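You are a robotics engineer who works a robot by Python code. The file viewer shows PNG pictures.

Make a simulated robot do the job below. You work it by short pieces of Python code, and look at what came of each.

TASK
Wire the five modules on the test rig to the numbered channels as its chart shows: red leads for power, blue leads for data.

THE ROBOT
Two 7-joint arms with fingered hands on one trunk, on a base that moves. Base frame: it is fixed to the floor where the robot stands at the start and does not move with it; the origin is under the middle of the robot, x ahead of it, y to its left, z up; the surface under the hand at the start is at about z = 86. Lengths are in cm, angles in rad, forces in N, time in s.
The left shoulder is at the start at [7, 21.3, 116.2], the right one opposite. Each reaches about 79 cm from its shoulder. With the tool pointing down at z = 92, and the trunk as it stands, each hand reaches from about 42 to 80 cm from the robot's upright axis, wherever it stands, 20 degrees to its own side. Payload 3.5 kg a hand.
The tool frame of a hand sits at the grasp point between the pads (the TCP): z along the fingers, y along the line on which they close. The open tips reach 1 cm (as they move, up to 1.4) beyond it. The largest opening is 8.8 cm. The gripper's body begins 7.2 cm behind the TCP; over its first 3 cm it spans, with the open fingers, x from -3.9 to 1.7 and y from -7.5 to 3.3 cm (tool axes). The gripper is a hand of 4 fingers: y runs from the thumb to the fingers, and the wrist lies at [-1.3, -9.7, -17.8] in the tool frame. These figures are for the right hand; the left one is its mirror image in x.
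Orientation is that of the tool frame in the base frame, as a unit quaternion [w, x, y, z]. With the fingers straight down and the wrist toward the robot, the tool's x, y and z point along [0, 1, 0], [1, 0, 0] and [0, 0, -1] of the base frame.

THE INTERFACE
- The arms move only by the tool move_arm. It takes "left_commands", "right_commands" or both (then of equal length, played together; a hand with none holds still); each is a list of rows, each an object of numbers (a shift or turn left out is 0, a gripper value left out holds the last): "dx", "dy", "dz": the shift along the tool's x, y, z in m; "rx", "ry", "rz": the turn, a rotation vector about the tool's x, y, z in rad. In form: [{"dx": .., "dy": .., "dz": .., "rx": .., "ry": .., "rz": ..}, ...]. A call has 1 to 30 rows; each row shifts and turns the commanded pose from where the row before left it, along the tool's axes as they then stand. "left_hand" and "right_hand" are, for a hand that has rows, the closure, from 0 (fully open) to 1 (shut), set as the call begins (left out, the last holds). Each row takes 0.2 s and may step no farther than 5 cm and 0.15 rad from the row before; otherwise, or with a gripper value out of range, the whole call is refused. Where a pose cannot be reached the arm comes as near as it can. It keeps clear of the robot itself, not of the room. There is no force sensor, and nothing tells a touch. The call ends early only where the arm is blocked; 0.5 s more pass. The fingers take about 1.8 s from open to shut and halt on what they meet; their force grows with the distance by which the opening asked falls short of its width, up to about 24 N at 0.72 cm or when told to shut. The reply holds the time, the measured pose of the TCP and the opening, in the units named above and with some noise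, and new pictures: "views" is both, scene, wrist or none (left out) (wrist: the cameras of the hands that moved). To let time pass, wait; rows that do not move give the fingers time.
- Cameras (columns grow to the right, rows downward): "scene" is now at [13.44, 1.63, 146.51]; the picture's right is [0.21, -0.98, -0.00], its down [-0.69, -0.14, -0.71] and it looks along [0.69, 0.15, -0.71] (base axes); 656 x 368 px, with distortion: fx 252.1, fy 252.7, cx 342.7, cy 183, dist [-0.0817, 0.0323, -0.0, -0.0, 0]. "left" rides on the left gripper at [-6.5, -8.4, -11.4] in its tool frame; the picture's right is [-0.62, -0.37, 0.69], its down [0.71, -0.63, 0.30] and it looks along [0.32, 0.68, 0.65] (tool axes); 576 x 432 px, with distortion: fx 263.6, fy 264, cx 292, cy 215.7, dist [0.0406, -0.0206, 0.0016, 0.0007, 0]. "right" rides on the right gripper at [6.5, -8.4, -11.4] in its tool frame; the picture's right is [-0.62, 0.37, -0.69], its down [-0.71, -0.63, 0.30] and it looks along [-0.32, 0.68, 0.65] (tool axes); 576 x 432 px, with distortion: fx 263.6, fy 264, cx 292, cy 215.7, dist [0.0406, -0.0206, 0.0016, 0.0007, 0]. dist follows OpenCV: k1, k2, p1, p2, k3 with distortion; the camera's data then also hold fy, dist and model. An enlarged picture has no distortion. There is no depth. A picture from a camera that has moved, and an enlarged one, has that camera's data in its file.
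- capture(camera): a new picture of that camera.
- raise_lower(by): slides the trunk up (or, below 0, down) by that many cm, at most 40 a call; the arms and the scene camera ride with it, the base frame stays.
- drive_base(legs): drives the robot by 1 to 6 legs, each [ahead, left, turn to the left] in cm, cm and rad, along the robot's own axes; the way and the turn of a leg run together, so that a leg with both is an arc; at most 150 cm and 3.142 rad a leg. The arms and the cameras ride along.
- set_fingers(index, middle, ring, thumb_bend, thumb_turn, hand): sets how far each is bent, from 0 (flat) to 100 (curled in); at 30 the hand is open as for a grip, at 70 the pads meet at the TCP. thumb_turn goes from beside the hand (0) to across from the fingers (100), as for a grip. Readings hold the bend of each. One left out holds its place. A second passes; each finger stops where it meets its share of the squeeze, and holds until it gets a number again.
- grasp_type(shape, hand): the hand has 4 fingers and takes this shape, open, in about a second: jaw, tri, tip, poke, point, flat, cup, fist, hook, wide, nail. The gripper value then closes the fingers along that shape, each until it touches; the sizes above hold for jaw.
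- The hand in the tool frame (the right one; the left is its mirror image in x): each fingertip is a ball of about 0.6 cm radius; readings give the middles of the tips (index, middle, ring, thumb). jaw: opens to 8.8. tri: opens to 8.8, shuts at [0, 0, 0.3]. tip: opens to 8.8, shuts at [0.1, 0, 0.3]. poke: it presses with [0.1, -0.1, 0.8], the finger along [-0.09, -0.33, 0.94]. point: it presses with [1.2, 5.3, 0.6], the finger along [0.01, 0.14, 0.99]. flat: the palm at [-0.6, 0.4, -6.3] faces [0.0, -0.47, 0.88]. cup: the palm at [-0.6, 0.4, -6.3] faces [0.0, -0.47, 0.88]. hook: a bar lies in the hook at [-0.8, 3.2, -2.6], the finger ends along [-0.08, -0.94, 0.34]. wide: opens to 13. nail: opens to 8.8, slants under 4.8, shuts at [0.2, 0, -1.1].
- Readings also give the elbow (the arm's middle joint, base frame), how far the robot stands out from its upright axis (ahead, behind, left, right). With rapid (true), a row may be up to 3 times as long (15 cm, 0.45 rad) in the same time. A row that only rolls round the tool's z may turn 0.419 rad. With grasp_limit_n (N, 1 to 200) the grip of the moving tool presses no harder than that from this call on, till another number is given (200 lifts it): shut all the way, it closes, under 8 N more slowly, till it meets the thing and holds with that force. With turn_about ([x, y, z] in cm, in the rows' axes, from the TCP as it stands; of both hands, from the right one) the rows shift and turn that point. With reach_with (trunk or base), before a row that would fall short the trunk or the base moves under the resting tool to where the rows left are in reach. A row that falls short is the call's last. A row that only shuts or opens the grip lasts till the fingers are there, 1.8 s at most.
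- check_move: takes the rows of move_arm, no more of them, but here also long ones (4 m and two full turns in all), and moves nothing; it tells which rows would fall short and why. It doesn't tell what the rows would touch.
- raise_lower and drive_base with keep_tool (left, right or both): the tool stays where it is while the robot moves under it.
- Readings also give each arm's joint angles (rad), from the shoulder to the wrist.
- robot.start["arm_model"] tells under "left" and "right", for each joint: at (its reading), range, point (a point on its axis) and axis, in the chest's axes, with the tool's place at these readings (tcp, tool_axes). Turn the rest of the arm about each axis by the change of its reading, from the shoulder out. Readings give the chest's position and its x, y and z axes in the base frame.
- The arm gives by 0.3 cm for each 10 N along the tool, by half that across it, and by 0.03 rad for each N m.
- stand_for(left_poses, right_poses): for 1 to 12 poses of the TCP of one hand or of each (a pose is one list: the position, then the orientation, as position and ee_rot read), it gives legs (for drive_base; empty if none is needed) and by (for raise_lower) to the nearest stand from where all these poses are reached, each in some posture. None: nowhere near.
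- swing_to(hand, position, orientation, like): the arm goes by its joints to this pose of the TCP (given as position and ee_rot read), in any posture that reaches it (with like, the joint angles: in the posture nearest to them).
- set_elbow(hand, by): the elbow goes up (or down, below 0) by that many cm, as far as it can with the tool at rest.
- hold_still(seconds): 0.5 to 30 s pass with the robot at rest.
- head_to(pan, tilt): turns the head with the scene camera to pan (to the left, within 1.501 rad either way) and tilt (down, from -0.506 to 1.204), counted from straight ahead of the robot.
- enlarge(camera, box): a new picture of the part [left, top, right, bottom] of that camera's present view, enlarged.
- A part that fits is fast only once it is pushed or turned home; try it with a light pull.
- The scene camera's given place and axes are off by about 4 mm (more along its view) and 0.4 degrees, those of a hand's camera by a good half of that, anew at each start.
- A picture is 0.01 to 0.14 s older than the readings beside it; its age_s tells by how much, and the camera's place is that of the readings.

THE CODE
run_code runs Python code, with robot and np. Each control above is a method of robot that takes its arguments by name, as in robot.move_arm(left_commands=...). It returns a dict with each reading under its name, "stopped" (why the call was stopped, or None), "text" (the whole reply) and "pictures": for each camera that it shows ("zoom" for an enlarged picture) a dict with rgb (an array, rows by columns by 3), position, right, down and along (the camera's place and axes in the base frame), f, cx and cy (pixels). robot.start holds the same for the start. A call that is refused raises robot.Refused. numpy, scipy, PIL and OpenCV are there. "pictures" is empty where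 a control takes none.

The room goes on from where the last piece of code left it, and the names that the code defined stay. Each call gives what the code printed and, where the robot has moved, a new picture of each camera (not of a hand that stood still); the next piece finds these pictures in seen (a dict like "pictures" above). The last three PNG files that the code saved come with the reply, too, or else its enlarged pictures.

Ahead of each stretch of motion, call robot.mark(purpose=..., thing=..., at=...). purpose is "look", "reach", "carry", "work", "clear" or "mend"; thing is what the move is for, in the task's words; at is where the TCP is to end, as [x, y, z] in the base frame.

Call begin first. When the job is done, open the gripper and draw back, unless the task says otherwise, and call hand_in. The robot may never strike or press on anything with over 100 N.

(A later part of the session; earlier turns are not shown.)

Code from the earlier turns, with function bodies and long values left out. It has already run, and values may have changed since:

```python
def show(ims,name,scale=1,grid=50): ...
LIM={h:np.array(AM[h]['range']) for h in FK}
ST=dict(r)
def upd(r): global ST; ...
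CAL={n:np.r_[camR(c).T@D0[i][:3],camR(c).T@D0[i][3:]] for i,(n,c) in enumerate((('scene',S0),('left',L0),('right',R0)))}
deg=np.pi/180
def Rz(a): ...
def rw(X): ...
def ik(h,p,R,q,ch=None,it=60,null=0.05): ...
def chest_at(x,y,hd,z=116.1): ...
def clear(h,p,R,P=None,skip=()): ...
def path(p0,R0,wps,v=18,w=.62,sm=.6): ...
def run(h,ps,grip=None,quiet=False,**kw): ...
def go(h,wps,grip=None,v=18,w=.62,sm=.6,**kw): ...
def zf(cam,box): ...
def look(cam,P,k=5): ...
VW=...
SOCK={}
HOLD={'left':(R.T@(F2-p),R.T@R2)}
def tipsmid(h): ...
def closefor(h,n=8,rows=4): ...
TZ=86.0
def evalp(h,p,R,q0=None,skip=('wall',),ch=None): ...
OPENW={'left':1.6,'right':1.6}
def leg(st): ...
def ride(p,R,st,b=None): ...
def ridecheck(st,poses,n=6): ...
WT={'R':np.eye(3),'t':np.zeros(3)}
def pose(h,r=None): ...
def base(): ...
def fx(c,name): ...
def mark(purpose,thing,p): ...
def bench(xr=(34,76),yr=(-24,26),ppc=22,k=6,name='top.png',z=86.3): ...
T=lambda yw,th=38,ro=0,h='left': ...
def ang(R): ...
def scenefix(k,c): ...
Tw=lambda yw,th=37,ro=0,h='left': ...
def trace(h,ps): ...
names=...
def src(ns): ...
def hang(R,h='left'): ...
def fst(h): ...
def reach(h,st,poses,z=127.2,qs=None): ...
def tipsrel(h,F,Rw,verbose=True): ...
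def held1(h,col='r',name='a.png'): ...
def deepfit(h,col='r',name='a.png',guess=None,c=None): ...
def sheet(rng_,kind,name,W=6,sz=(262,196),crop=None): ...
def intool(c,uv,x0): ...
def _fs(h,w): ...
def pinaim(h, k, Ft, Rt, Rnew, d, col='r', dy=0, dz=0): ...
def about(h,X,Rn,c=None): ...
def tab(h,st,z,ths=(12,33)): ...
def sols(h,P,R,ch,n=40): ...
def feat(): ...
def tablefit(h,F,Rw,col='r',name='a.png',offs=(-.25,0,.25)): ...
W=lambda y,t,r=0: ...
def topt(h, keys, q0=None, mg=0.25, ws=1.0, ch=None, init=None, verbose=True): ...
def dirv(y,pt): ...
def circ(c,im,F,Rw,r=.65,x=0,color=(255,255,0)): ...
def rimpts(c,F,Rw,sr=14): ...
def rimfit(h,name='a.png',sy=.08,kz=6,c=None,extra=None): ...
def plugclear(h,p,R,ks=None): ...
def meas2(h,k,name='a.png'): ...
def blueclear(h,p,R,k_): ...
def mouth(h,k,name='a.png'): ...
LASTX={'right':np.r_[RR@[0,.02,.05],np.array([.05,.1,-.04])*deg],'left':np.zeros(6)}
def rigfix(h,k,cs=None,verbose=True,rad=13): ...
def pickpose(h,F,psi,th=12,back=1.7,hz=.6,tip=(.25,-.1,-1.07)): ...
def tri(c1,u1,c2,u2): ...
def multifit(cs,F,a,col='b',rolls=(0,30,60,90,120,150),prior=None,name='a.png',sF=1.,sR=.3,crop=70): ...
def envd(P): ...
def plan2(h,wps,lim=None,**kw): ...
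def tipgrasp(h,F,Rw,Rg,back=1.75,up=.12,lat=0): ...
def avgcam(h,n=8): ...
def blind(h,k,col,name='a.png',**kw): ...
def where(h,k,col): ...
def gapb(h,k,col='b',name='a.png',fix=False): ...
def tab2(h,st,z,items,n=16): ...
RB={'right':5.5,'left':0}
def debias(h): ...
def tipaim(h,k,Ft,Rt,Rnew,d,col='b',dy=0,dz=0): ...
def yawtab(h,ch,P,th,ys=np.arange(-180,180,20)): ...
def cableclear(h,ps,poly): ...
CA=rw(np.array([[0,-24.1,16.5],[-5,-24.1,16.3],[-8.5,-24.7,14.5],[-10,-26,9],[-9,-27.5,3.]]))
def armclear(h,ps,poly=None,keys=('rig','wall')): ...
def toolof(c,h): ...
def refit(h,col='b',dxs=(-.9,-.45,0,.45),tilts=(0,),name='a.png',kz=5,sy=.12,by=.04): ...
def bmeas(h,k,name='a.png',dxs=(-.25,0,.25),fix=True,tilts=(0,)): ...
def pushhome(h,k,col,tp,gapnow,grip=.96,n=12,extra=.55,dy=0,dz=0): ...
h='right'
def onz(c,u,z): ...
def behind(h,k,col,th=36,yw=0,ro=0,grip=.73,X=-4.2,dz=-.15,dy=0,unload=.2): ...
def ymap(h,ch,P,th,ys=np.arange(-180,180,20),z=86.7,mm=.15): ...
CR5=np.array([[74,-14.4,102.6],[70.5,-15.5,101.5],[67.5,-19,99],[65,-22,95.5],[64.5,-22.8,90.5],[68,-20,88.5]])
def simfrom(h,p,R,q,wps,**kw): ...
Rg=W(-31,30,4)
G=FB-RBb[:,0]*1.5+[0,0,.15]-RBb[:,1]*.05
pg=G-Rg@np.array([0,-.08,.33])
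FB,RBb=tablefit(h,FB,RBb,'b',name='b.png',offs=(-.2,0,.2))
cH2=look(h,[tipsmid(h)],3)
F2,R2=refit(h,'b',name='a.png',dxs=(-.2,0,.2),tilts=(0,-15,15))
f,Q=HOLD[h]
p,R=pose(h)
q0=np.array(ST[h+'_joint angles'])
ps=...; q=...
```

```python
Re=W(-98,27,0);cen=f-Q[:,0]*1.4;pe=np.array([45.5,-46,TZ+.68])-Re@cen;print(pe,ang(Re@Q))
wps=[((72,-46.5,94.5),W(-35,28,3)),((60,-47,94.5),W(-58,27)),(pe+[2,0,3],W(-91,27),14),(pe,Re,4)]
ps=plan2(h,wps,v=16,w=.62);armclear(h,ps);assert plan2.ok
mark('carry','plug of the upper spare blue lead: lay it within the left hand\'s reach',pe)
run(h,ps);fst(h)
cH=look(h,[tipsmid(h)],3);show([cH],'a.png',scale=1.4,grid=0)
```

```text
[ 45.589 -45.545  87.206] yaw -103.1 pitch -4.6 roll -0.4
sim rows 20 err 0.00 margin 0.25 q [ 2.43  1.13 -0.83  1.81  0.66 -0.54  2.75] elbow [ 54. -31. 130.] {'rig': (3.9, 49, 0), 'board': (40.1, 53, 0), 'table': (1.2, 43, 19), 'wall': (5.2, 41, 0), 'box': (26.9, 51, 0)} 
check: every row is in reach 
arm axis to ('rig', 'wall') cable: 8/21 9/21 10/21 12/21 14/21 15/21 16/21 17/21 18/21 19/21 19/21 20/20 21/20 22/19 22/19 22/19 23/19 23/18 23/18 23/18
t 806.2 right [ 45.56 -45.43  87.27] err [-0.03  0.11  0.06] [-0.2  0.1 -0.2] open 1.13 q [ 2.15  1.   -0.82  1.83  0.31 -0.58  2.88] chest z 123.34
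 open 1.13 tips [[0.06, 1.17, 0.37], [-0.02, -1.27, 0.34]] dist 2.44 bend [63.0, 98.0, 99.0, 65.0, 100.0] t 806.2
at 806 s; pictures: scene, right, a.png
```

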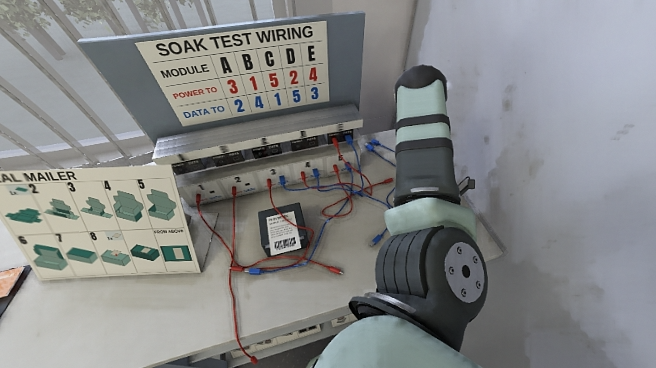

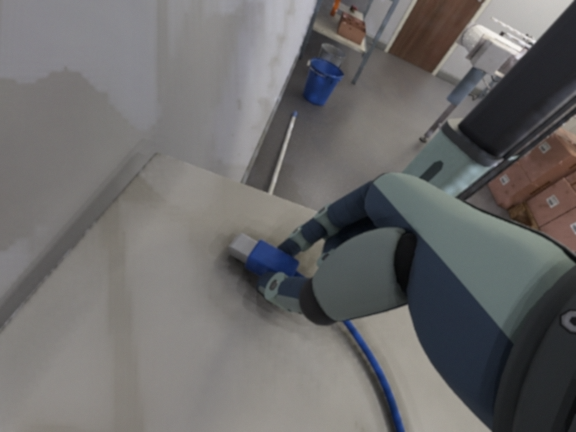

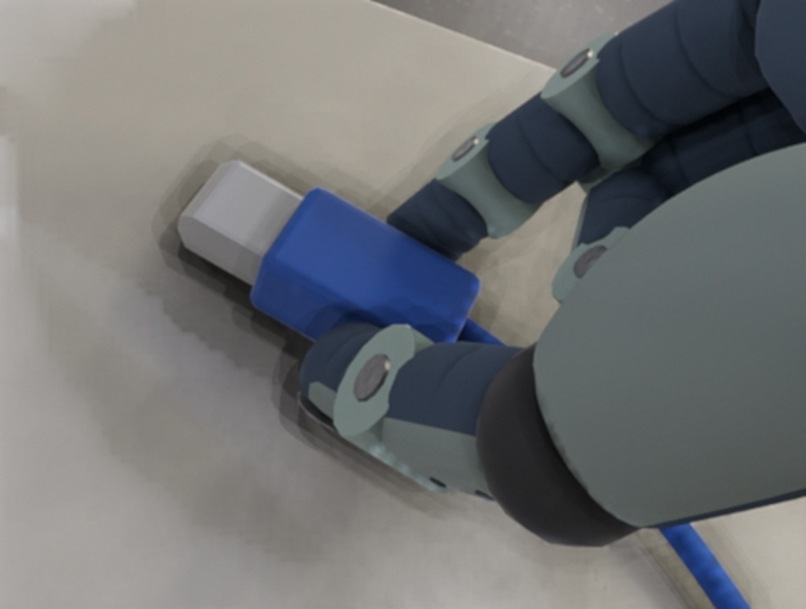

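```python
OPENW['left']=2.0
def sockpose(k,th,ro=0,X=-2.2,h='left',yw=0):
    R=T(yw,th,ro,h);return rw(SOCK[k]+[X,0,0])-R@np.array([0,0,.3]),R
items={'B4b':(np.array([45.5,-45.7,87.]),Tw(-103,33)),'1D':sockpose('1D',35),'1Db':sockpose('1D',36,X=-4.3),'2D':sockpose('2D',35),'bend':(np.array([72,-44.5,86.7]),Tw(-100,15)),
 'B5a':(np.array([68,-33,87.]),Tw(0,33)),'AD':sockpose('AD',12),'AD25':sockpose('AD',25),'BD':sockpose('BD',30),'CD':sockpose('CD',30),'CD90':sockpose('CD',20,90),'CD-90':sockpose('CD',20,-90),'P4':(np.array([52,-21.5,87.]),Tw(122,33)),'R4a':(np.array([71.2,-31.5,85.7]),Tw(-81,12)),'CP':sockpose('CP',28),'BP':sockpose('BP',28),'DD':sockpose('DD',30)}
for hd in (-.55,-.7,-.85):
    for z in (118,124): tab2('left',(8.2,-12.5,hd),z,items,n=14)
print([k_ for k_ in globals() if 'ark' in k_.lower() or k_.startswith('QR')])
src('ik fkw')
```

```text
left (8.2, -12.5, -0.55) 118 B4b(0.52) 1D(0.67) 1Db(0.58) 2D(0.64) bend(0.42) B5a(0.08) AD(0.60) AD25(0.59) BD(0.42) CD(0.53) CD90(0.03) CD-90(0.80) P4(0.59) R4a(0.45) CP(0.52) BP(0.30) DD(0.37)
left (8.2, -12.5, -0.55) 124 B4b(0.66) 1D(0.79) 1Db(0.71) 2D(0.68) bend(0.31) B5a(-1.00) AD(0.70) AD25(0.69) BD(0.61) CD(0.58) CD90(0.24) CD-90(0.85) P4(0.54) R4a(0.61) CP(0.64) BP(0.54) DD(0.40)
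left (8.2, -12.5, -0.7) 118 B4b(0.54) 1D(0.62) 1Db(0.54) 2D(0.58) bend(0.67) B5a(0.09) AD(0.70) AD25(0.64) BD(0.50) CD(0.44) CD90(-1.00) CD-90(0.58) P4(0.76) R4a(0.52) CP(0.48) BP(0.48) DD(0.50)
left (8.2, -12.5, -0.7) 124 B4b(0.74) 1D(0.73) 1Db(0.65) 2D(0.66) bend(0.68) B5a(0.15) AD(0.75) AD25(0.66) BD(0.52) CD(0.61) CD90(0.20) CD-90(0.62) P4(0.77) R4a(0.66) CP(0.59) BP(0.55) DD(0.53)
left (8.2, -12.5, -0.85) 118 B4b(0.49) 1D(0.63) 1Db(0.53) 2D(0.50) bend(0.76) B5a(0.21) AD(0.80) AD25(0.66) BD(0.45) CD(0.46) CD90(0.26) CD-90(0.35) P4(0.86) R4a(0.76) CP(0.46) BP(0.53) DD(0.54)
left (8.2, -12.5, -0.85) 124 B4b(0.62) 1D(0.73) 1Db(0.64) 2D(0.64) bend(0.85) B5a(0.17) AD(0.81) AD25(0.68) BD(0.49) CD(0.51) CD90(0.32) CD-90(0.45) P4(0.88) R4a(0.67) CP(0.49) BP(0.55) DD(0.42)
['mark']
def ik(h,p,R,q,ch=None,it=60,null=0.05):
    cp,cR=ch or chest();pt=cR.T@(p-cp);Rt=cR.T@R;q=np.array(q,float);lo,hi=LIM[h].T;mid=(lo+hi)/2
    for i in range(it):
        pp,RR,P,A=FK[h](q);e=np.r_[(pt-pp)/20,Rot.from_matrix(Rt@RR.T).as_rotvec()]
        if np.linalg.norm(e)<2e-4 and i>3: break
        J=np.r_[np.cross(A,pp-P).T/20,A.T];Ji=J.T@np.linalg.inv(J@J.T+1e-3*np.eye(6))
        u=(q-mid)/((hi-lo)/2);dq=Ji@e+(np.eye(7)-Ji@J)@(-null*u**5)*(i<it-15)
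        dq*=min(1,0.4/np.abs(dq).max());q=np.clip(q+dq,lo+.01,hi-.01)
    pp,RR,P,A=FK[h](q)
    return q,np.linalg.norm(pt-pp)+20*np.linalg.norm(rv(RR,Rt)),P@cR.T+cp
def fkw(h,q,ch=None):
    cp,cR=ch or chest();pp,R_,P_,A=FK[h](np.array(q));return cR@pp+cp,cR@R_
at 806 s; pictures: none, as the robot has not moved
```

```python
STN=(8.2,-12.3,-.75);b=base();p,R=pose(h);q0=np.array(ST[h+'_joint angles']);res=[]
def loc2w(a,l,z,st): return np.array([st[0],st[1],z])+Rz(st[2])@[a,l,0]
cam=loc2w(13.4,1.6,153.7,STN)
for a in (28,33,38):
  for l in (-10,-16,-22):
    for z in (100,108,116):
      for yw in (-40,0,40,80):
        for th in (-20,10):
            P=loc2w(a,l,z,b);Rr=W(b[2]/deg+yw,th);q,e,Pj=ik(h,P,Rr,q0,it=50,null=.1)
            m=np.minimum(q-LIM[h][:,0],LIM[h][:,1]-q).min()
            if e>.1 or m<.1: continue
            P2,R2=ride(P,Rr,STN);Pj2=np.array([ride(x,Rr,STN)[0] for x in Pj]);cl=clear(h,P2,R2,Pj2)
            pts=np.r_[np.linspace(Pj2[3],Pj2[4],5),[Pj2[5],P2]];d=np.array([45,-46,86])-cam;d/=np.linalg.norm(d)
            los=np.linalg.norm(np.cross(pts-cam,d),axis=1).min();lw=np.linalg.norm(pts-[37,-35,104],axis=1).min()
            res.append((min(cl['wall'][0]*2,los,lw-6),a,l,z,yw,th,round(m,2),cl['wall'][0],round(los),round(lw),Pj2[3].round(0),q.round(2)))
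res.sort(key=lambda t:-t[0])
for r_ in res[:14]: print(r_)
print(robot.start['right_joint angles'],robot.start['right_position'],robot.start['right_ee_rot'])
ridecheck(STN,{'left':pose('left')},n=12)
```

```text
(np.float64(12.086942649526755), 28, -10, 116, -40, -20, np.float64(0.11), 7.7, 12, 20, array([  9., -37., 151.]), array([ 2.86, -0.09,  0.51,  2.02,  0.13, -1.55,  2.55]))
(np.float64(10.765513881424218), 28, -22, 108, 0, -20, np.float64(0.16), 8.4, 11, 26, array([ 12., -37., 150.]), array([ 2.78, -0.15,  0.5 ,  2.35,  0.74, -0.89,  1.51]))
(np.float64(10.388736852614688), 28, -22, 100, -40, 10, np.float64(0.12), 5.8, 10, 21, array([ 17., -43., 145.]), array([ 2.48, -0.12,  0.55,  2.4 ,  0.7 , -0.63,  2.64]))
(np.float64(10.300912748094603), 28, -22, 100, 0, -20, np.float64(0.18), 8.4, 10, 21, array([ 17., -42., 144.]), array([ 2.47, -0.17,  0.47,  2.33,  0.73, -0.65,  1.67]))
(np.float64(10.08105033396031), 28, -10, 108, -40, -20, np.float64(0.3), 7.7, 11, 16, array([ 14., -40., 148.]), array([ 2.64, -0.11,  0.55,  2.07,  0.27, -1.3 ,  2.51]))
(9.2, 33, -22, 100, 0, -20, np.float64(0.19), 4.6, 11, 20, array([ 19., -41., 143.]), array([ 2.42, -0.21,  0.37,  2.13,  0.74, -0.73,  1.52]))
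(9.2, 33, -22, 108, 0, -20, np.float64(0.15), 4.6, 12, 26, array([ 15., -36., 148.]), array([ 2.71, -0.26,  0.35,  2.16,  0.7 , -0.93,  1.38]))
(8.0, 33, -10, 100, -40, -20, np.float64(0.22), 4.0, 11, 14, array([ 20., -43., 141.]), array([ 2.32, -0.18,  0.48,  1.84,  0.46, -1.19,  2.33]))
(8.0, 33, -10, 108, -40, -20, np.float64(0.22), 4.0, 12, 14, array([ 16., -40., 146.]), array([ 2.56, -0.18,  0.45,  1.87,  0.33, -1.39,  2.36]))
(8.0, 33, -10, 116, -40, -20, np.float64(0.21), 4.0, 11, 18, array([ 13., -37., 149.]), array([ 2.76, -0.19,  0.4 ,  1.82,  0.2 , -1.62,  2.38]))
(np.float64(7.917645503670907), 28, -10, 100, -40, -20, np.float64(0.28), 7.7, 8, 16, array([ 18., -44., 143.]), array([ 2.37, -0.12,  0.57,  2.04,  0.42, -1.07,  2.47]))
(np.float64(7.842121195799181), 38, -16, 100, 80, -20, np.float64(0.1), 5.8, 8, 19, array([ 19., -41., 144.]), array([ 2.44, -0.2 ,  0.69,  2.41,  0.99,  0.17,  0.74]))
(7.6, 28, -16, 100, -40, -20, np.float64(0.33), 3.8, 13, 20, array([ 16., -45., 144.]), array([ 2.42, -0.07,  0.41,  2.14,  0.42, -1.01,  2.31]))
(7.6, 28, -16, 108, -40, -20, np.float64(0.26), 3.8, 15, 21, array([ 12., -39., 149.]), array([ 2.71, -0.11,  0.35,  2.16,  0.28, -1.25,  2.3 ]))
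[2.773, 0.124, -0.18, 0.637, -0.803, -1.45, 0.6] [52.38, -24.64, 141.27] [-0.001, 0.706, 0.708, -0.001]
left ends [ 55.5  -6.5 113.1] [-21.5 -10.1  27. ] {'rig': (21.1, 41, np.float64(1.0)), 'board': (17.1, 41, np.float64(0.7)), 'table': (27.6, 43, np.float64(0.4)), 'wall': (36.9, 49, np.float64(1.0)), 'box': (19.9, 40, np.float64(0.9))}
at 806 s; pictures: none, as the robot has not moved
```

```python
p,R=pose(h);PK=loc2w(28,-20,107,b);RK=W(b[2]/deg-12,-20)
wps=[(p+[.3,.5,3],R,8),((49,-39,96),W(-85,12)),((52,-24,103),W(-50,-12)),((48,-10,106),W(0,-22)),(PK,RK)]
ps=plan2(h,wps,v=22,w=.68);trace(h,ps);print(cableclear(h,ps,CR5),PK)
q,e,Pj=ik(h,PK,RK,np.array([2.78,-.15,.5,2.35,.74,-.89,1.51]));worst={}
for t in np.linspace(0,1,10):
    s=b+(np.array(STN)-b)*t;p2,R2=ride(PK,RK,s);P2=np.array([ride(x,RK,s)[0] for x in Pj])
    for k_,v in clear(h,p2,R2,P2).items(): worst[k_]=min(worst.get(k_,99),v[0])
print(worst,p2,leg(STN));print(ST.keys());print({k_:v for k_,v in ST.items() if 'stand' in k_ or 'out' in k_})
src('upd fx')
```

```text
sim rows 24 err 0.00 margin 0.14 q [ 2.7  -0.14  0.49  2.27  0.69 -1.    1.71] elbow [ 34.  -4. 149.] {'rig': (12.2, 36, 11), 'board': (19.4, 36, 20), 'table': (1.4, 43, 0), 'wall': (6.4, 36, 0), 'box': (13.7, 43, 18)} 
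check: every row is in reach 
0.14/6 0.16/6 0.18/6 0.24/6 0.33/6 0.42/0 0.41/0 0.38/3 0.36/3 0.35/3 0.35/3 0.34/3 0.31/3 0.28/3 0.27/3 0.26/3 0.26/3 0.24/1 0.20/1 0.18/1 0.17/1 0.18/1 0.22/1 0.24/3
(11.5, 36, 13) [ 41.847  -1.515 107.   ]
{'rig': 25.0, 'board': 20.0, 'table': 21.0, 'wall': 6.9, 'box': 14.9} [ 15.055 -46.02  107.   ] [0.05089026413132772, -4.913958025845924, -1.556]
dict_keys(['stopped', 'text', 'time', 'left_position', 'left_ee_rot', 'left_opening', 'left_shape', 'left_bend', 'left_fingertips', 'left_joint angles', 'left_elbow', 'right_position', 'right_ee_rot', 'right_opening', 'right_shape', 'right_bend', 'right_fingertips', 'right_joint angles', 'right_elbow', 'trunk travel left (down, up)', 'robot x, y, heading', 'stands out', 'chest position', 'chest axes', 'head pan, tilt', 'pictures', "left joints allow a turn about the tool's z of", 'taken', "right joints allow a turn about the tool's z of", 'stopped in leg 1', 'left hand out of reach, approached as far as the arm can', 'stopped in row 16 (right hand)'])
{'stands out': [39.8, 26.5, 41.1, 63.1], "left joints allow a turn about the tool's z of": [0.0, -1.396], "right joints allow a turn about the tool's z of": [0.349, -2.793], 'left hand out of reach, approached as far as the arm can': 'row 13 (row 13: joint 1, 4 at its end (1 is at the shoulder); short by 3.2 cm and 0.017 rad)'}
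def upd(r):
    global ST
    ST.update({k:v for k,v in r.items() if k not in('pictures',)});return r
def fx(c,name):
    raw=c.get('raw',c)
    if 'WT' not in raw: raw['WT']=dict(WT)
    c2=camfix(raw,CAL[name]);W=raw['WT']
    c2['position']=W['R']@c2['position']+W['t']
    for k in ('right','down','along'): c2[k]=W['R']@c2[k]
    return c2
at 806 s; pictures: scene
```

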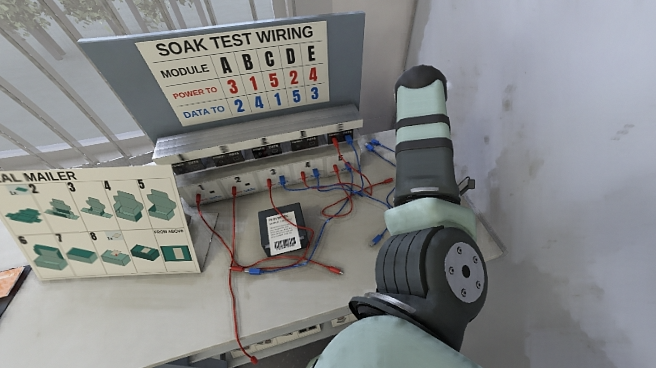

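```python
assert plan2.ok
mark('clear','plug of the upper spare blue lead; right hand to its rest',PK)
run(h,[(p,R)]*2+ps,grip=.70,grasp_limit_n=10)
import types
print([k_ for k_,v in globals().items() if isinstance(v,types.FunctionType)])
print(WT,CAL)
```

```text
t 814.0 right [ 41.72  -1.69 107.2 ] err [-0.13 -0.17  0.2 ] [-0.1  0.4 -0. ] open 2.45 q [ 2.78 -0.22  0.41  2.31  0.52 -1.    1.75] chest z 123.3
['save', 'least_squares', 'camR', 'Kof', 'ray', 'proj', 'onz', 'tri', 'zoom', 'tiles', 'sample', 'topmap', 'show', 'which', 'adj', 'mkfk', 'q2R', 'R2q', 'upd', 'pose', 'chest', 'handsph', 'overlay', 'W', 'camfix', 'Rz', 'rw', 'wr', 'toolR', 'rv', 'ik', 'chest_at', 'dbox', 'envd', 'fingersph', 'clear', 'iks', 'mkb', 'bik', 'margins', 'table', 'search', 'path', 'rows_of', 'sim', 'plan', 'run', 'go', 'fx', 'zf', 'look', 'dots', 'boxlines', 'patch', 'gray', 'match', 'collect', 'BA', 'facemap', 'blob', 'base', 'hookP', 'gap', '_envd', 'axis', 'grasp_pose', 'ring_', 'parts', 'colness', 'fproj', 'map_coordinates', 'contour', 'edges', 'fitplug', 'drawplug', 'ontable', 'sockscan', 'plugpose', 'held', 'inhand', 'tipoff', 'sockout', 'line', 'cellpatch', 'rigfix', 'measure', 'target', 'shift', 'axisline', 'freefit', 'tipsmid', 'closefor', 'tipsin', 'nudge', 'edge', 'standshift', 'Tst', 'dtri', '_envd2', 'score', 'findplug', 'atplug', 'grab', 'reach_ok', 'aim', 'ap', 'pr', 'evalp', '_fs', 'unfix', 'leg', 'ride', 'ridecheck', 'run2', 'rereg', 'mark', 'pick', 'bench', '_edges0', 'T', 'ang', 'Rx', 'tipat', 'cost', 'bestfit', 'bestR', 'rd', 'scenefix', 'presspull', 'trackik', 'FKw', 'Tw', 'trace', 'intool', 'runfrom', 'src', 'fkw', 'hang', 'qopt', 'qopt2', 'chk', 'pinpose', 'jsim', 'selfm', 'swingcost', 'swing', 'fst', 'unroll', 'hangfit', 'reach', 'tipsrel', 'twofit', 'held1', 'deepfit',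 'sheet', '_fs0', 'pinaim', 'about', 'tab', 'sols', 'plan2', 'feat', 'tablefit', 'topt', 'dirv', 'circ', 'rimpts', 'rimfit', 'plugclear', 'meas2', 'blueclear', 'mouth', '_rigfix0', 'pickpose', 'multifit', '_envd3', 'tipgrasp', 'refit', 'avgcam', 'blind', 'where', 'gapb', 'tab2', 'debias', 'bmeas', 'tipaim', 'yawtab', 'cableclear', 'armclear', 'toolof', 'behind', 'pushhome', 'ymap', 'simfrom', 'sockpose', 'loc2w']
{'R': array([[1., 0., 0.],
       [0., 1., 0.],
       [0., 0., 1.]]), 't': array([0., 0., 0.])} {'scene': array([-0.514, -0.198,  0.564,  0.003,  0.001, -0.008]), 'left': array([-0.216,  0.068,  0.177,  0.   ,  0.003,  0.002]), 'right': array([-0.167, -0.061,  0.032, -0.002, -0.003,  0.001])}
at 814 s; pictures: scene, right
```

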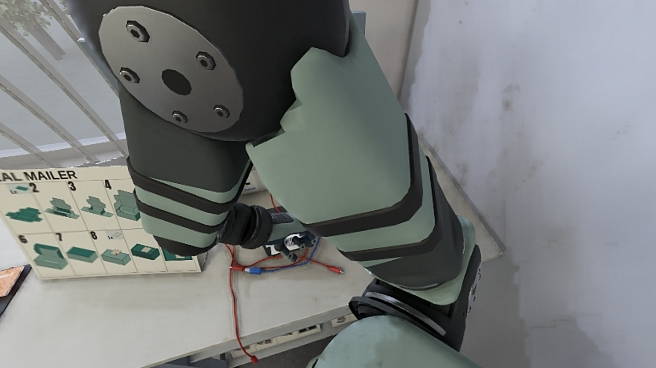

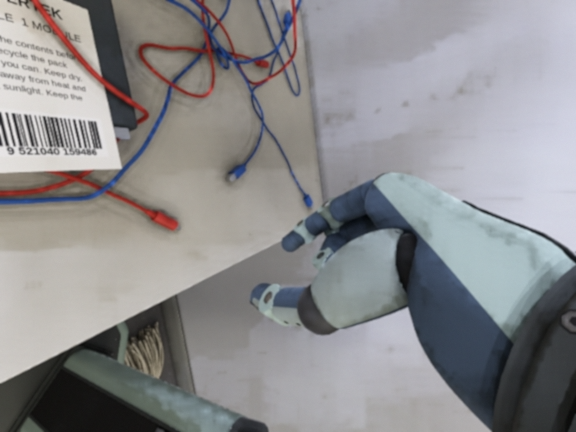

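```python
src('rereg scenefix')
ridecheck(STN,{'left':pose('left'),'right':pose('right')},n=10)
mark('reach','plug of the upper spare blue lead, with the left hand',[45.5,-45.7,87])
r=upd(robot.drive_base(legs=[leg(STN)]));print(r['stopped'],base(),ST['chest position'],ST['time'])
r=upd(robot.head_to(pan=.45,tilt=.9))
print(pose('left')[0],hang(pose('left')[1]),ST['left_joint angles'],pose('right')[0])
```

```text
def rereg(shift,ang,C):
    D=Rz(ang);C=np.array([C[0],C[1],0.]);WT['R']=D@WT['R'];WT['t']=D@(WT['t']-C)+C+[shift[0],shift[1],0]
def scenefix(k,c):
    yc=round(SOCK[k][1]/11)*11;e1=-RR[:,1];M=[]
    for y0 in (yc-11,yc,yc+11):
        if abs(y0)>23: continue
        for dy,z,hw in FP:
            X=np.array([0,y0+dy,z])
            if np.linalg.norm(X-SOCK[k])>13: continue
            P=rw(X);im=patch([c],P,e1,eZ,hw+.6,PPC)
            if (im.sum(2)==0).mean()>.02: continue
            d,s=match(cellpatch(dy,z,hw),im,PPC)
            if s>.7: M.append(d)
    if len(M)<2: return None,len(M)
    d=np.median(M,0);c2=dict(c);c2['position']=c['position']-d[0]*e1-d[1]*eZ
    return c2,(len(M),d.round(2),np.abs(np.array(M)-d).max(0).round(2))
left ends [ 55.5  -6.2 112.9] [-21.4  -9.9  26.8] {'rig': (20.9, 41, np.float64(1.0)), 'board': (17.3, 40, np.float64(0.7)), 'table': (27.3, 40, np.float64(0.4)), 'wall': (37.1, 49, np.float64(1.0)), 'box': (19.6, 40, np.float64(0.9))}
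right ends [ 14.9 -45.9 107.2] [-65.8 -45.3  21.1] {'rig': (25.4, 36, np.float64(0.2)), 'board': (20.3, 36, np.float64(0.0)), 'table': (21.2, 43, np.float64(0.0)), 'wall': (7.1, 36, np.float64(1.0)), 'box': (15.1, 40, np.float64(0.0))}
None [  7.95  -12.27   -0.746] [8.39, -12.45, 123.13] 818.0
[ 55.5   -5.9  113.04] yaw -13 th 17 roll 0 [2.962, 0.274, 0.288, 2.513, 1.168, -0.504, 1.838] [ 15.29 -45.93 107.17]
at 820 s; pictures: scene, right, left
```

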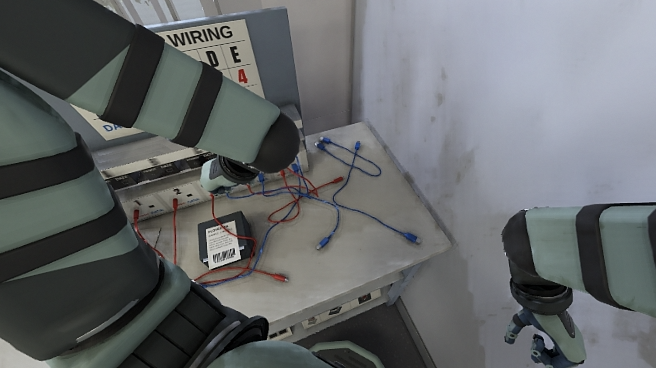

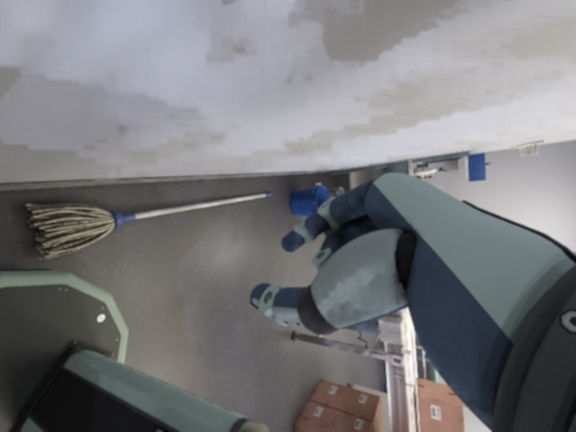

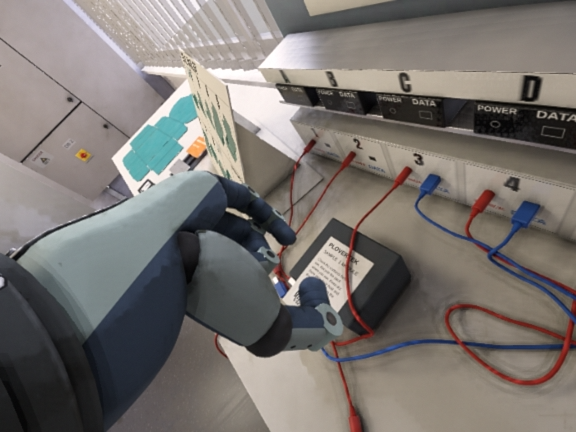

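```python
print(robot.start['pictures'].keys())
S0=robot.start['pictures'];show([S0['scene'],S0['left'],S0['right']],'a.png',scale=1,grid=0)
c=fx(robot.capture(camera='right')['pictures']['right'],'right')
print('mop head',onz(c,(70,230),3),'handle end',onz(c,(270,194),2),'joint',onz(c,(125,218),2),'bucket',onz(c,(310,205),10),'base corner',onz(c,(127,340),25))
print(type(VW),len(VW));print([(i,[type(x) for x in v][:3]) for i,v in (VW.items() if isinstance(VW,dict) else enumerate(VW))][:30])
c2=zf('right',[0,150,340,290]);show([c2],'b.png',scale=2,grid=0)
```

```text
dict_keys(['scene', 'right', 'left'])
mop head [-12.559 -47.382   3.   ] handle end [-134.641  -60.85     2.   ] joint [-31.134 -50.211   2.   ] bucket [-184.079  -50.693   10.   ] base corner [-16.642 -11.304  25.   ]
<class 'list'> 12
[(0, [<class 'str'>, <class 'list'>]), (1, [<class 'str'>, <class 'list'>]), (2, [<class 'str'>, <class 'list'>]), (3, [<class 'str'>, <class 'list'>]), (4, [<class 'str'>, <class 'list'>]), (5, [<class 'str'>, <class 'list'>]), (6, [<class 'str'>, <class 'list'>]), (7, [<class 'str'>, <class 'list'>]), (8, [<class 'str'>, <class 'list'>]), (9, [<class 'str'>, <class 'list'>]), (10, [<class 'str'>, <class 'list'>]), (11, [<class 'str'>, <class 'list'>])]
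at 820 s; pictures: a.png, b.png
```

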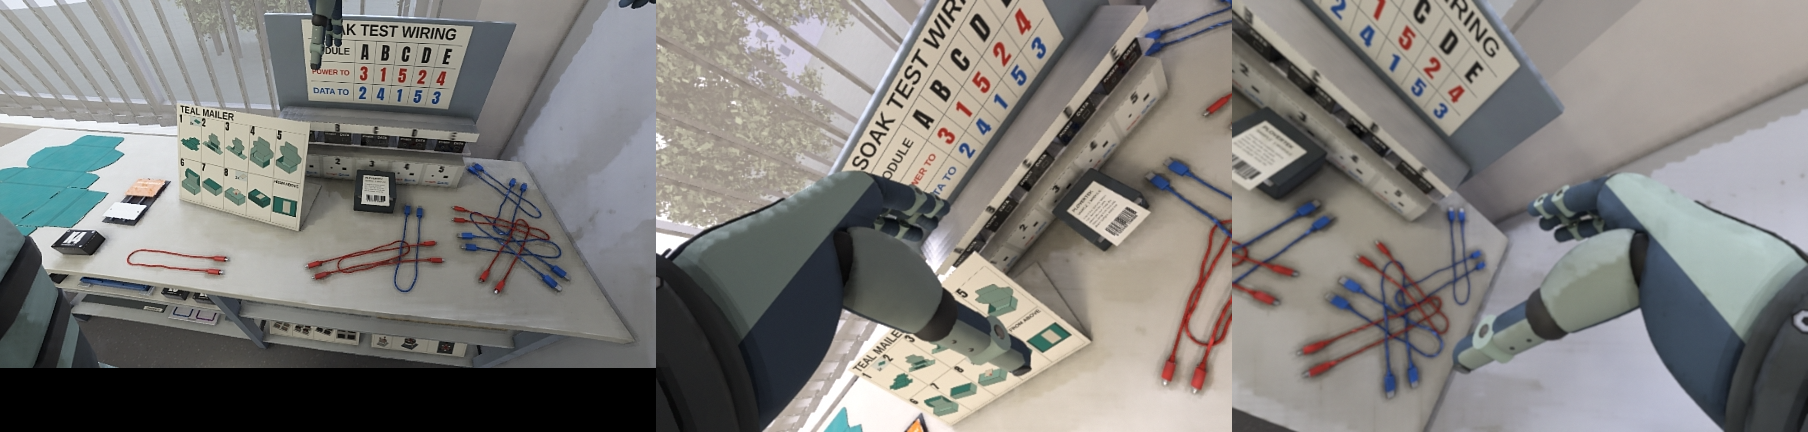

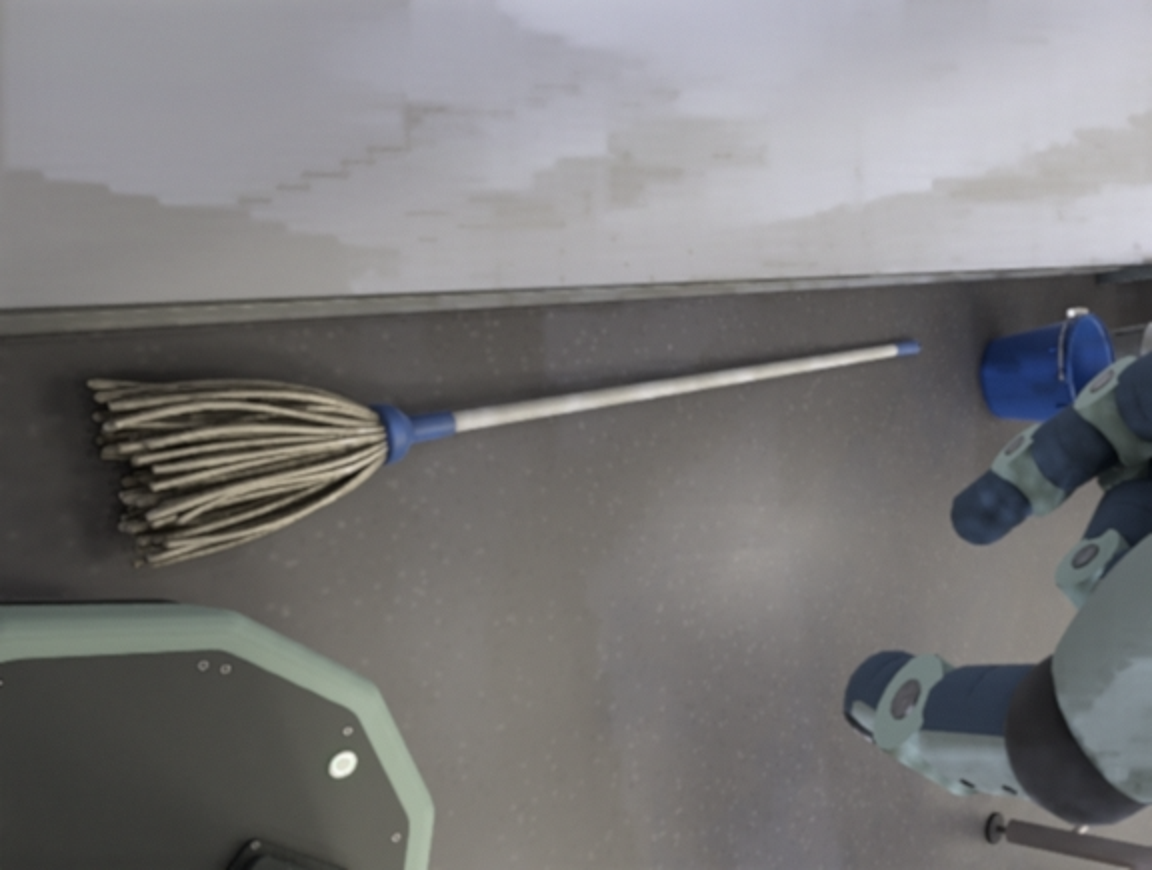

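```python
h='left'
cs=bench((38,96),(-54,-6),ppc=19,k=6,name='top.png')
ap,x=rigfix('left','2D',verbose=True);print(LASTX)
for k_ in ('1D','2D'):
    c=look('scene',[rw(SOCK[k_])],5);print(k_,scenefix(k_,c)[1])
```

```text
(face match failed, last correction used)
{'right': array([-0.056,  0.017,  0.118, -0.   , -0.001, -0.001]), 'left': array([0., 0., 0., 0., 0., 0.])}
Traceback (most recent call last):
  File "code454", line 5, in <module>
    c=look('scene',[rw(SOCK[k_])],5);print(k_,scenefix(k_,c)[1])
                                              ~~~~~~~~^^^^^^
  File "code153", line 5, in scenefix
    for dy,z,hw in FP:
        ^^^^^^^
TypeError: cannot unpack non-iterable numpy.float64 object
at 820 s; pictures: top.png
```

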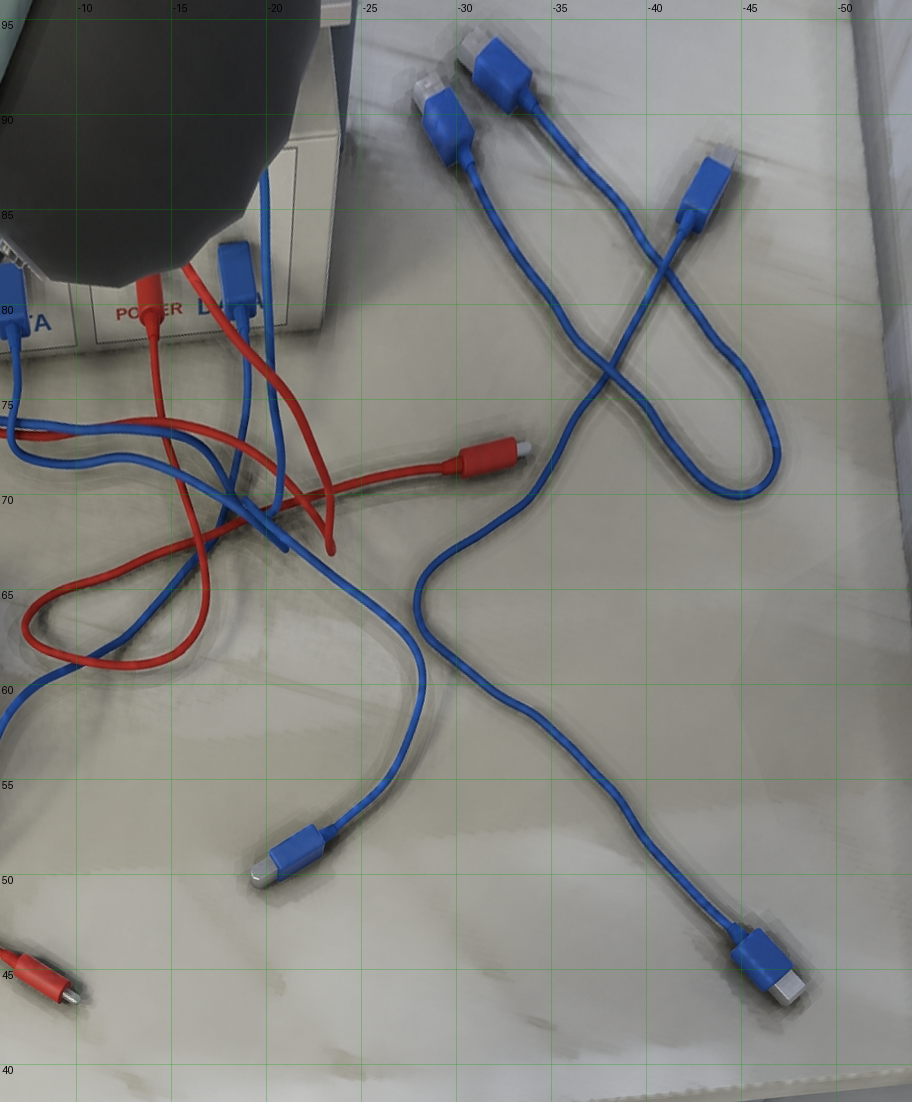

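```python
import linecache,re
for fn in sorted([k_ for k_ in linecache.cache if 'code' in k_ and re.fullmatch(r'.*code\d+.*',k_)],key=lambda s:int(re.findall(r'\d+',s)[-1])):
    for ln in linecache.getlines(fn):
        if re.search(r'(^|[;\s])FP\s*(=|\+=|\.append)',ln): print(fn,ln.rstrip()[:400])
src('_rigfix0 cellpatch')
mine=['RP','G','FB','RBb','F5','Rw5','PK','RK','S0','cam','b','res','items','STN','CR5','cab','P','Rg','Re','pe','cen','tail','tip','a','e1','e2','m','q','f','Q','d','los','lw','cl','pts','worst','s','t','ch','chL','ch2','hov','pg','F1','F2','F3','F4','Fm','Rm','c1','c2','cS','cH','cS2','cH2','piv','tgt','z','l','yw','th','hd','ys','ro','yaw','name','Rr','Pj','P2','R2','Rq','Rn','x','ap','fn','ln']
use={}
for k_,v in list(globals().items()):
    if isinstance(v,types.FunctionType) and v.__code__.co_filename.startswith('code'):
        import dis
        def names(co):
            o={i.argval for i in dis.get_instructions(co) if i.opname=='LOAD_GLOBAL'}
            for c_ in co.co_consts:
                if isinstance(c_,types.CodeType): o|=names(c_)
            return o
        for n_ in names(v.__code__)&set(mine): use.setdefault(n_,[]).append(k_)
print(use)
```

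```text
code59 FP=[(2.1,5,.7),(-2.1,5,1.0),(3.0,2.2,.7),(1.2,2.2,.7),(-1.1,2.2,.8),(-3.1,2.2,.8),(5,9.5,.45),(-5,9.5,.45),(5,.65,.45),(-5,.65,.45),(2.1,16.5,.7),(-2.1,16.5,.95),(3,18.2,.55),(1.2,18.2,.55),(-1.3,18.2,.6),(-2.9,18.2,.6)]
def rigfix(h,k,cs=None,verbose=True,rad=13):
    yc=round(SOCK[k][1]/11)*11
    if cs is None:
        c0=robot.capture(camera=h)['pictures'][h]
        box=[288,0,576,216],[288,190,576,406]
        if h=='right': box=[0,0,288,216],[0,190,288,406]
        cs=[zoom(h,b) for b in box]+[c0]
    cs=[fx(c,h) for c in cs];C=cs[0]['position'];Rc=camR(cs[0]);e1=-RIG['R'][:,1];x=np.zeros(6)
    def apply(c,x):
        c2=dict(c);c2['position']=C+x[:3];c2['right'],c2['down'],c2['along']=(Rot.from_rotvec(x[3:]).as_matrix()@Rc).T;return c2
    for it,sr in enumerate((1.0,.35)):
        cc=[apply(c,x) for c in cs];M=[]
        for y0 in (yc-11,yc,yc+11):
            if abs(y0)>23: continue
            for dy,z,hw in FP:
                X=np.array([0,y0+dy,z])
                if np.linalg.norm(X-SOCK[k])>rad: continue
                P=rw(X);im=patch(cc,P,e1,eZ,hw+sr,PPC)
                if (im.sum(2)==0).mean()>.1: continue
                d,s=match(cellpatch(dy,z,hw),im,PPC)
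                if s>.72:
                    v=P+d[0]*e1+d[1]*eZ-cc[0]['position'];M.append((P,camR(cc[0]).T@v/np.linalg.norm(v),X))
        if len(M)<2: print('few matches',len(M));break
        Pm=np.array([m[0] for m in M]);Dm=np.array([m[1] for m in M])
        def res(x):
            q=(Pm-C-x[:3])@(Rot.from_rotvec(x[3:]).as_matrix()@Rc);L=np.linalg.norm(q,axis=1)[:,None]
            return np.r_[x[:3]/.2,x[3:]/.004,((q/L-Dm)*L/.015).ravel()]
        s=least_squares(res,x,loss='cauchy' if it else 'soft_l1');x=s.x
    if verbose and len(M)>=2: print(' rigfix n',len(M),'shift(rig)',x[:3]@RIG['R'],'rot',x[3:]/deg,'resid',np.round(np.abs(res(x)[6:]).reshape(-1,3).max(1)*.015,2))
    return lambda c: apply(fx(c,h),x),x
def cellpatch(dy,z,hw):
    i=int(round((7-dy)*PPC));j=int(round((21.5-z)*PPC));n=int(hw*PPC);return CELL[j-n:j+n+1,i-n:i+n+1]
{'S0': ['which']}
at 820 s; pictures: none, as the robot has not moved
```

```python
FP=[(2.1,5,.7),(-2.1,5,1.0),(3.0,2.2,.7),(1.2,2.2,.7),(-1.1,2.2,.8),(-3.1,2.2,.8),(5,9.5,.45),(-5,9.5,.45),(5,.65,.45),(-5,.65,.45),(2.1,16.5,.7),(-2.1,16.5,.95),(3,18.2,.55),(1.2,18.2,.55),(-1.3,18.2,.6),(-2.9,18.2,.6)]
ap,x=rigfix('left','3D',verbose=True,rad=18)
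for k_ in ('1D','2D'):
    c=look('scene',[rw(SOCK[k_])],5);print(k_,scenefix(k_,c)[1])
flat=lambda F_,R_:np.r_[(F_[2]-R_[2,0]*1.4-TZ-.68)/.12,R_[2,0]/.06]
cS=look('scene',[[45,-46,86.6]],8);FB,RBb=multifit([cS],np.array([44.3,-46.7,86.6]),dirv(-140,0),'b',rolls=(0,90),prior=flat,name=None);i1=multifit.ims
cS2=look('scene',[[51,-21.5,86.6]],8);F_P4,R_P4=multifit([cS2],np.array([50,-20.4,86.6]),dirv(125,0),'b',rolls=(0,45,90,135),prior=flat,name=None);i2=multifit.ims
show(i1+i2,'a.png',grid=0);show([cS,cS2],'b.png',scale=1.2,grid=0)
```

```text
rigfix n 29 shift(rig) [ 0.073  0.127 -0.034] rot [0.094 0.16  0.028] resid [0.   0.02 0.03 0.01 0.01 0.   0.   0.   0.   0.01 0.01 0.   0.01 0.02 0.02 0.01 0.01 0.01 0.   0.   0.02 0.   0.   0.   0.02 0.02 0.02 0.01 0.01]
1D (13, array([-0.01, -0.03]), array([0.04, 0.02]))
2D (17, array([-0.  , -0.03]), array([0.06, 0.02]))
  67 [ 44.3  -46.82  86.72] yaw -137 pitch -0 roll -5
  66 [ 44.29 -46.82  86.73] yaw -138 pitch 1 roll 65
  56 [ 50.22 -20.36  86.67] yaw 122 pitch -0 roll -85
  50 [ 50.24 -20.35  86.64] yaw 121 pitch -2 roll -15
  49 [ 50.33 -20.49  86.64] yaw 121 pitch -1 roll 44
at 820 s; pictures: a.png, b.png
```

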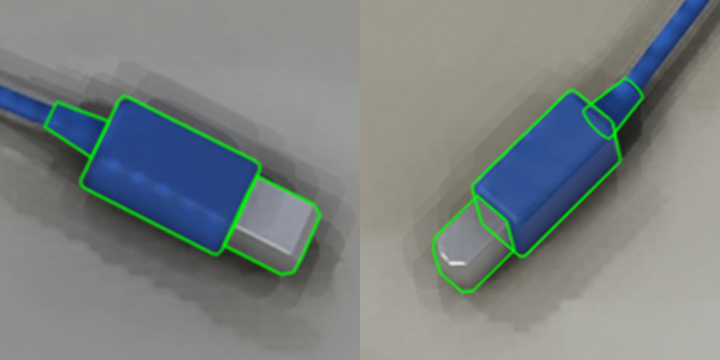

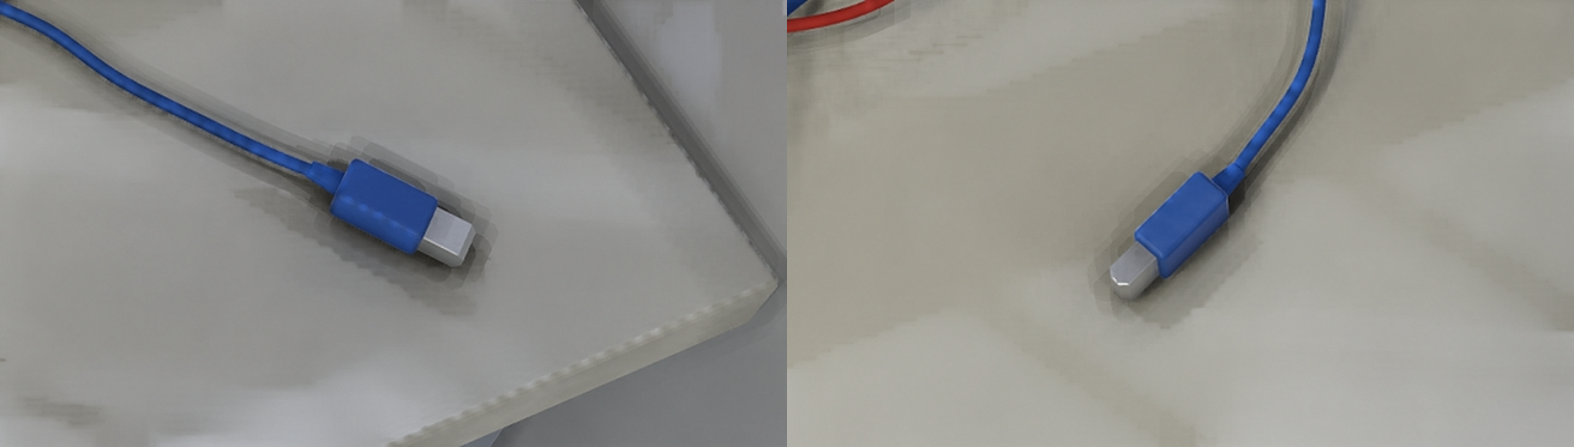

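```python
h='left';k='1D';LASTX['left']=x.copy()
RBb=Rz(-137.5*deg);FB=np.array([44.3,-46.82,86.6])
p,R=pose(h);q0=np.array(ST[h+'_joint angles']);Rg=Tw(-137.5,34);G=FB-RBb[:,0]*1.8+[0,0,.12];pg=G-Rg@np.array([0,-.08,.33]);hov=pg+[.8,.8,3.8]
OPENW[h]=2.5
wps=[((56,-20,106),Tw(-45,20)),((50,-38,96),Tw(-110,30)),(hov,Rg)]
ps=plan2(h,wps,v=22,w=.66);trace(h,ps);armclear(h,ps,CR5)
q1,e,P=ik(h,pg,Rg,q0,it=60,null=.1);print(q1.round(2),clear(h,pg,Rg,P))
pi_,Ri=sockpose('1D',34,X=-4.3)
for wps in ([(pg+[1,1.5,6],Tw(-130,30)),((52,-36,102),Tw(-85,20)),((59,-20,104),Tw(-40,10)),((61,0,103),Tw(-12,10)),((63,17,100),Tw(0,22)),(pi_+[-2.5,-.8,2],Ri),(pi_,Ri)],):
    ps2,q=simfrom(h,pg,Rg,q1,wps,v=14,w=.6);print(cableclear(h,ps2,CR5),plugclear(h,pi_,Ri))
print(RB)
```

```text
sim rows 20 err 0.01 margin 0.01 q [ 1.85  0.34  0.52  1.85 -0.13  0.45 -0.24] elbow [ 54. -14. 129.] {'rig': (19.3, 42, 5), 'board': (28.2, 42, 0), 'table': (4.5, 46, 19), 'wall': (9.4, 42, 19), 'box': (18.1, 46, 3)} 
check: every row is in reach 
0.01/3 0.01/3 0.02/3 0.04/3 0.07/3 0.09/3 0.09/3 0.09/3 0.09/3 0.11/3 0.14/3 0.17/3 0.22/3 0.27/3 0.34/3 0.41/3 0.50/3 0.59/3 0.65/3 0.66/3
arm axis to ('rig', 'wall') cable: 37/41/37 37/41/36 37/39/36 37/38/35 37/36/34 37/35/33 38/35/33 38/35/33 38/34/32 37/34/31 37/34/31 37/33/29 36/33/28 35/33/27 34/32/25 32/30/24 30/29/23 29/28/21 28/27/21 28/27/21
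[ 1.81  0.12  0.31  1.75 -0.32  0.5  -0.1 ] {'rig': (23.8, 51), 'board': (39.1, 54), 'table': (0.7, 46), 'wall': (8.7, 42), 'box': (24.2, 49)}
0.53/1 0.55/1 0.56/1 0.53/3 0.47/3 0.42/3 0.39/3 0.37/3 0.36/3 0.35/3 0.34/3 0.33/3 0.32/3 0.32/3 0.33/4 0.32/4 0.33/4 0.32/3 0.28/3 0.24/3 0.21/3 0.19/3 0.19/3 0.18/3 0.17/3 0.16/3 0.16/3 0.17/3 0.19/3 0.22/3 0.26/3 0.33/3 0.40/3 0.49/3 0.58/3 0.64/3 0.65/3 [ 2.21  0.83 -0.69  1.86  0.46  0.46  1.73] {'rig': 3.0, 'board': 2.7, 'table': 1.0, 'wall': 8.7, 'box': 7.1}
(8.8, 41, 16) {'2P': (2.4, 44), '1P': (1.2, 41)}
{'right': 2.5, 'left': 0}
at 820 s; pictures: scene
```

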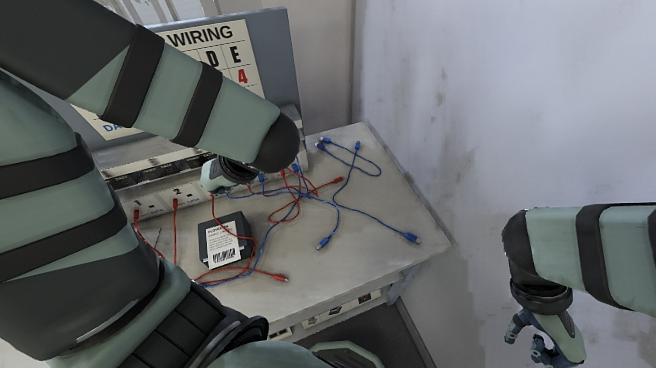

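```python
mark('reach','plug of the spare blue lead for channel 1 data',pg)
upd(robot.grasp_type(shape='tip',hand=h))
p,R=pose(h);wps=[((57.5,-19,105),Tw(-45,19)),((50.5,-38,95.5),Tw(-110,30)),(hov,Rg)]
ps=plan2(h,wps,v=22,w=.66);assert plan2.ok
run(h,ps,grip=.70,grasp_limit_n=10);fst(h)
FB,RBb=tablefit(h,FB,RBb,'b',name='a.png',offs=(-.3,0,.3))
```

```text
sim rows 20 err 0.01 margin 0.01 q [ 1.86  0.33  0.5   1.85 -0.15  0.45 -0.23] elbow [ 54. -14. 129.] {'rig': (18.4, 41, 5), 'board': (28.9, 41, 0), 'table': (4.5, 46, 19), 'wall': (9.9, 41, 19), 'box': (17.3, 46, 3)} 
check: every row is in reach 
t 825.8 left [ 46.54 -44.56  90.73] err [-0.08  0.18 -0.06] [-0.   0.2  0.1] open 2.62 q [ 1.92  0.22  0.36  1.87 -0.26  0.48 -0.14] chest z 123.09
 open 2.62 tips [[0.04, 1.92, 0.32], [-0.02, -1.98, 0.26]] dist 3.90 bend [58.0, 93.0, 95.0, 58.0, 100.0] t 825.8
 fit 109 [ 44.39 -46.66  86.61] yaw -143.0 pitch -0.5 roll -0.2
 tips vs plug [[-2.89, 1.84, 3.8], [-2.89, -2.06, 3.89]] mid [-2.89 -0.11  3.85]
at 826 s; pictures: scene, left, a.png
```

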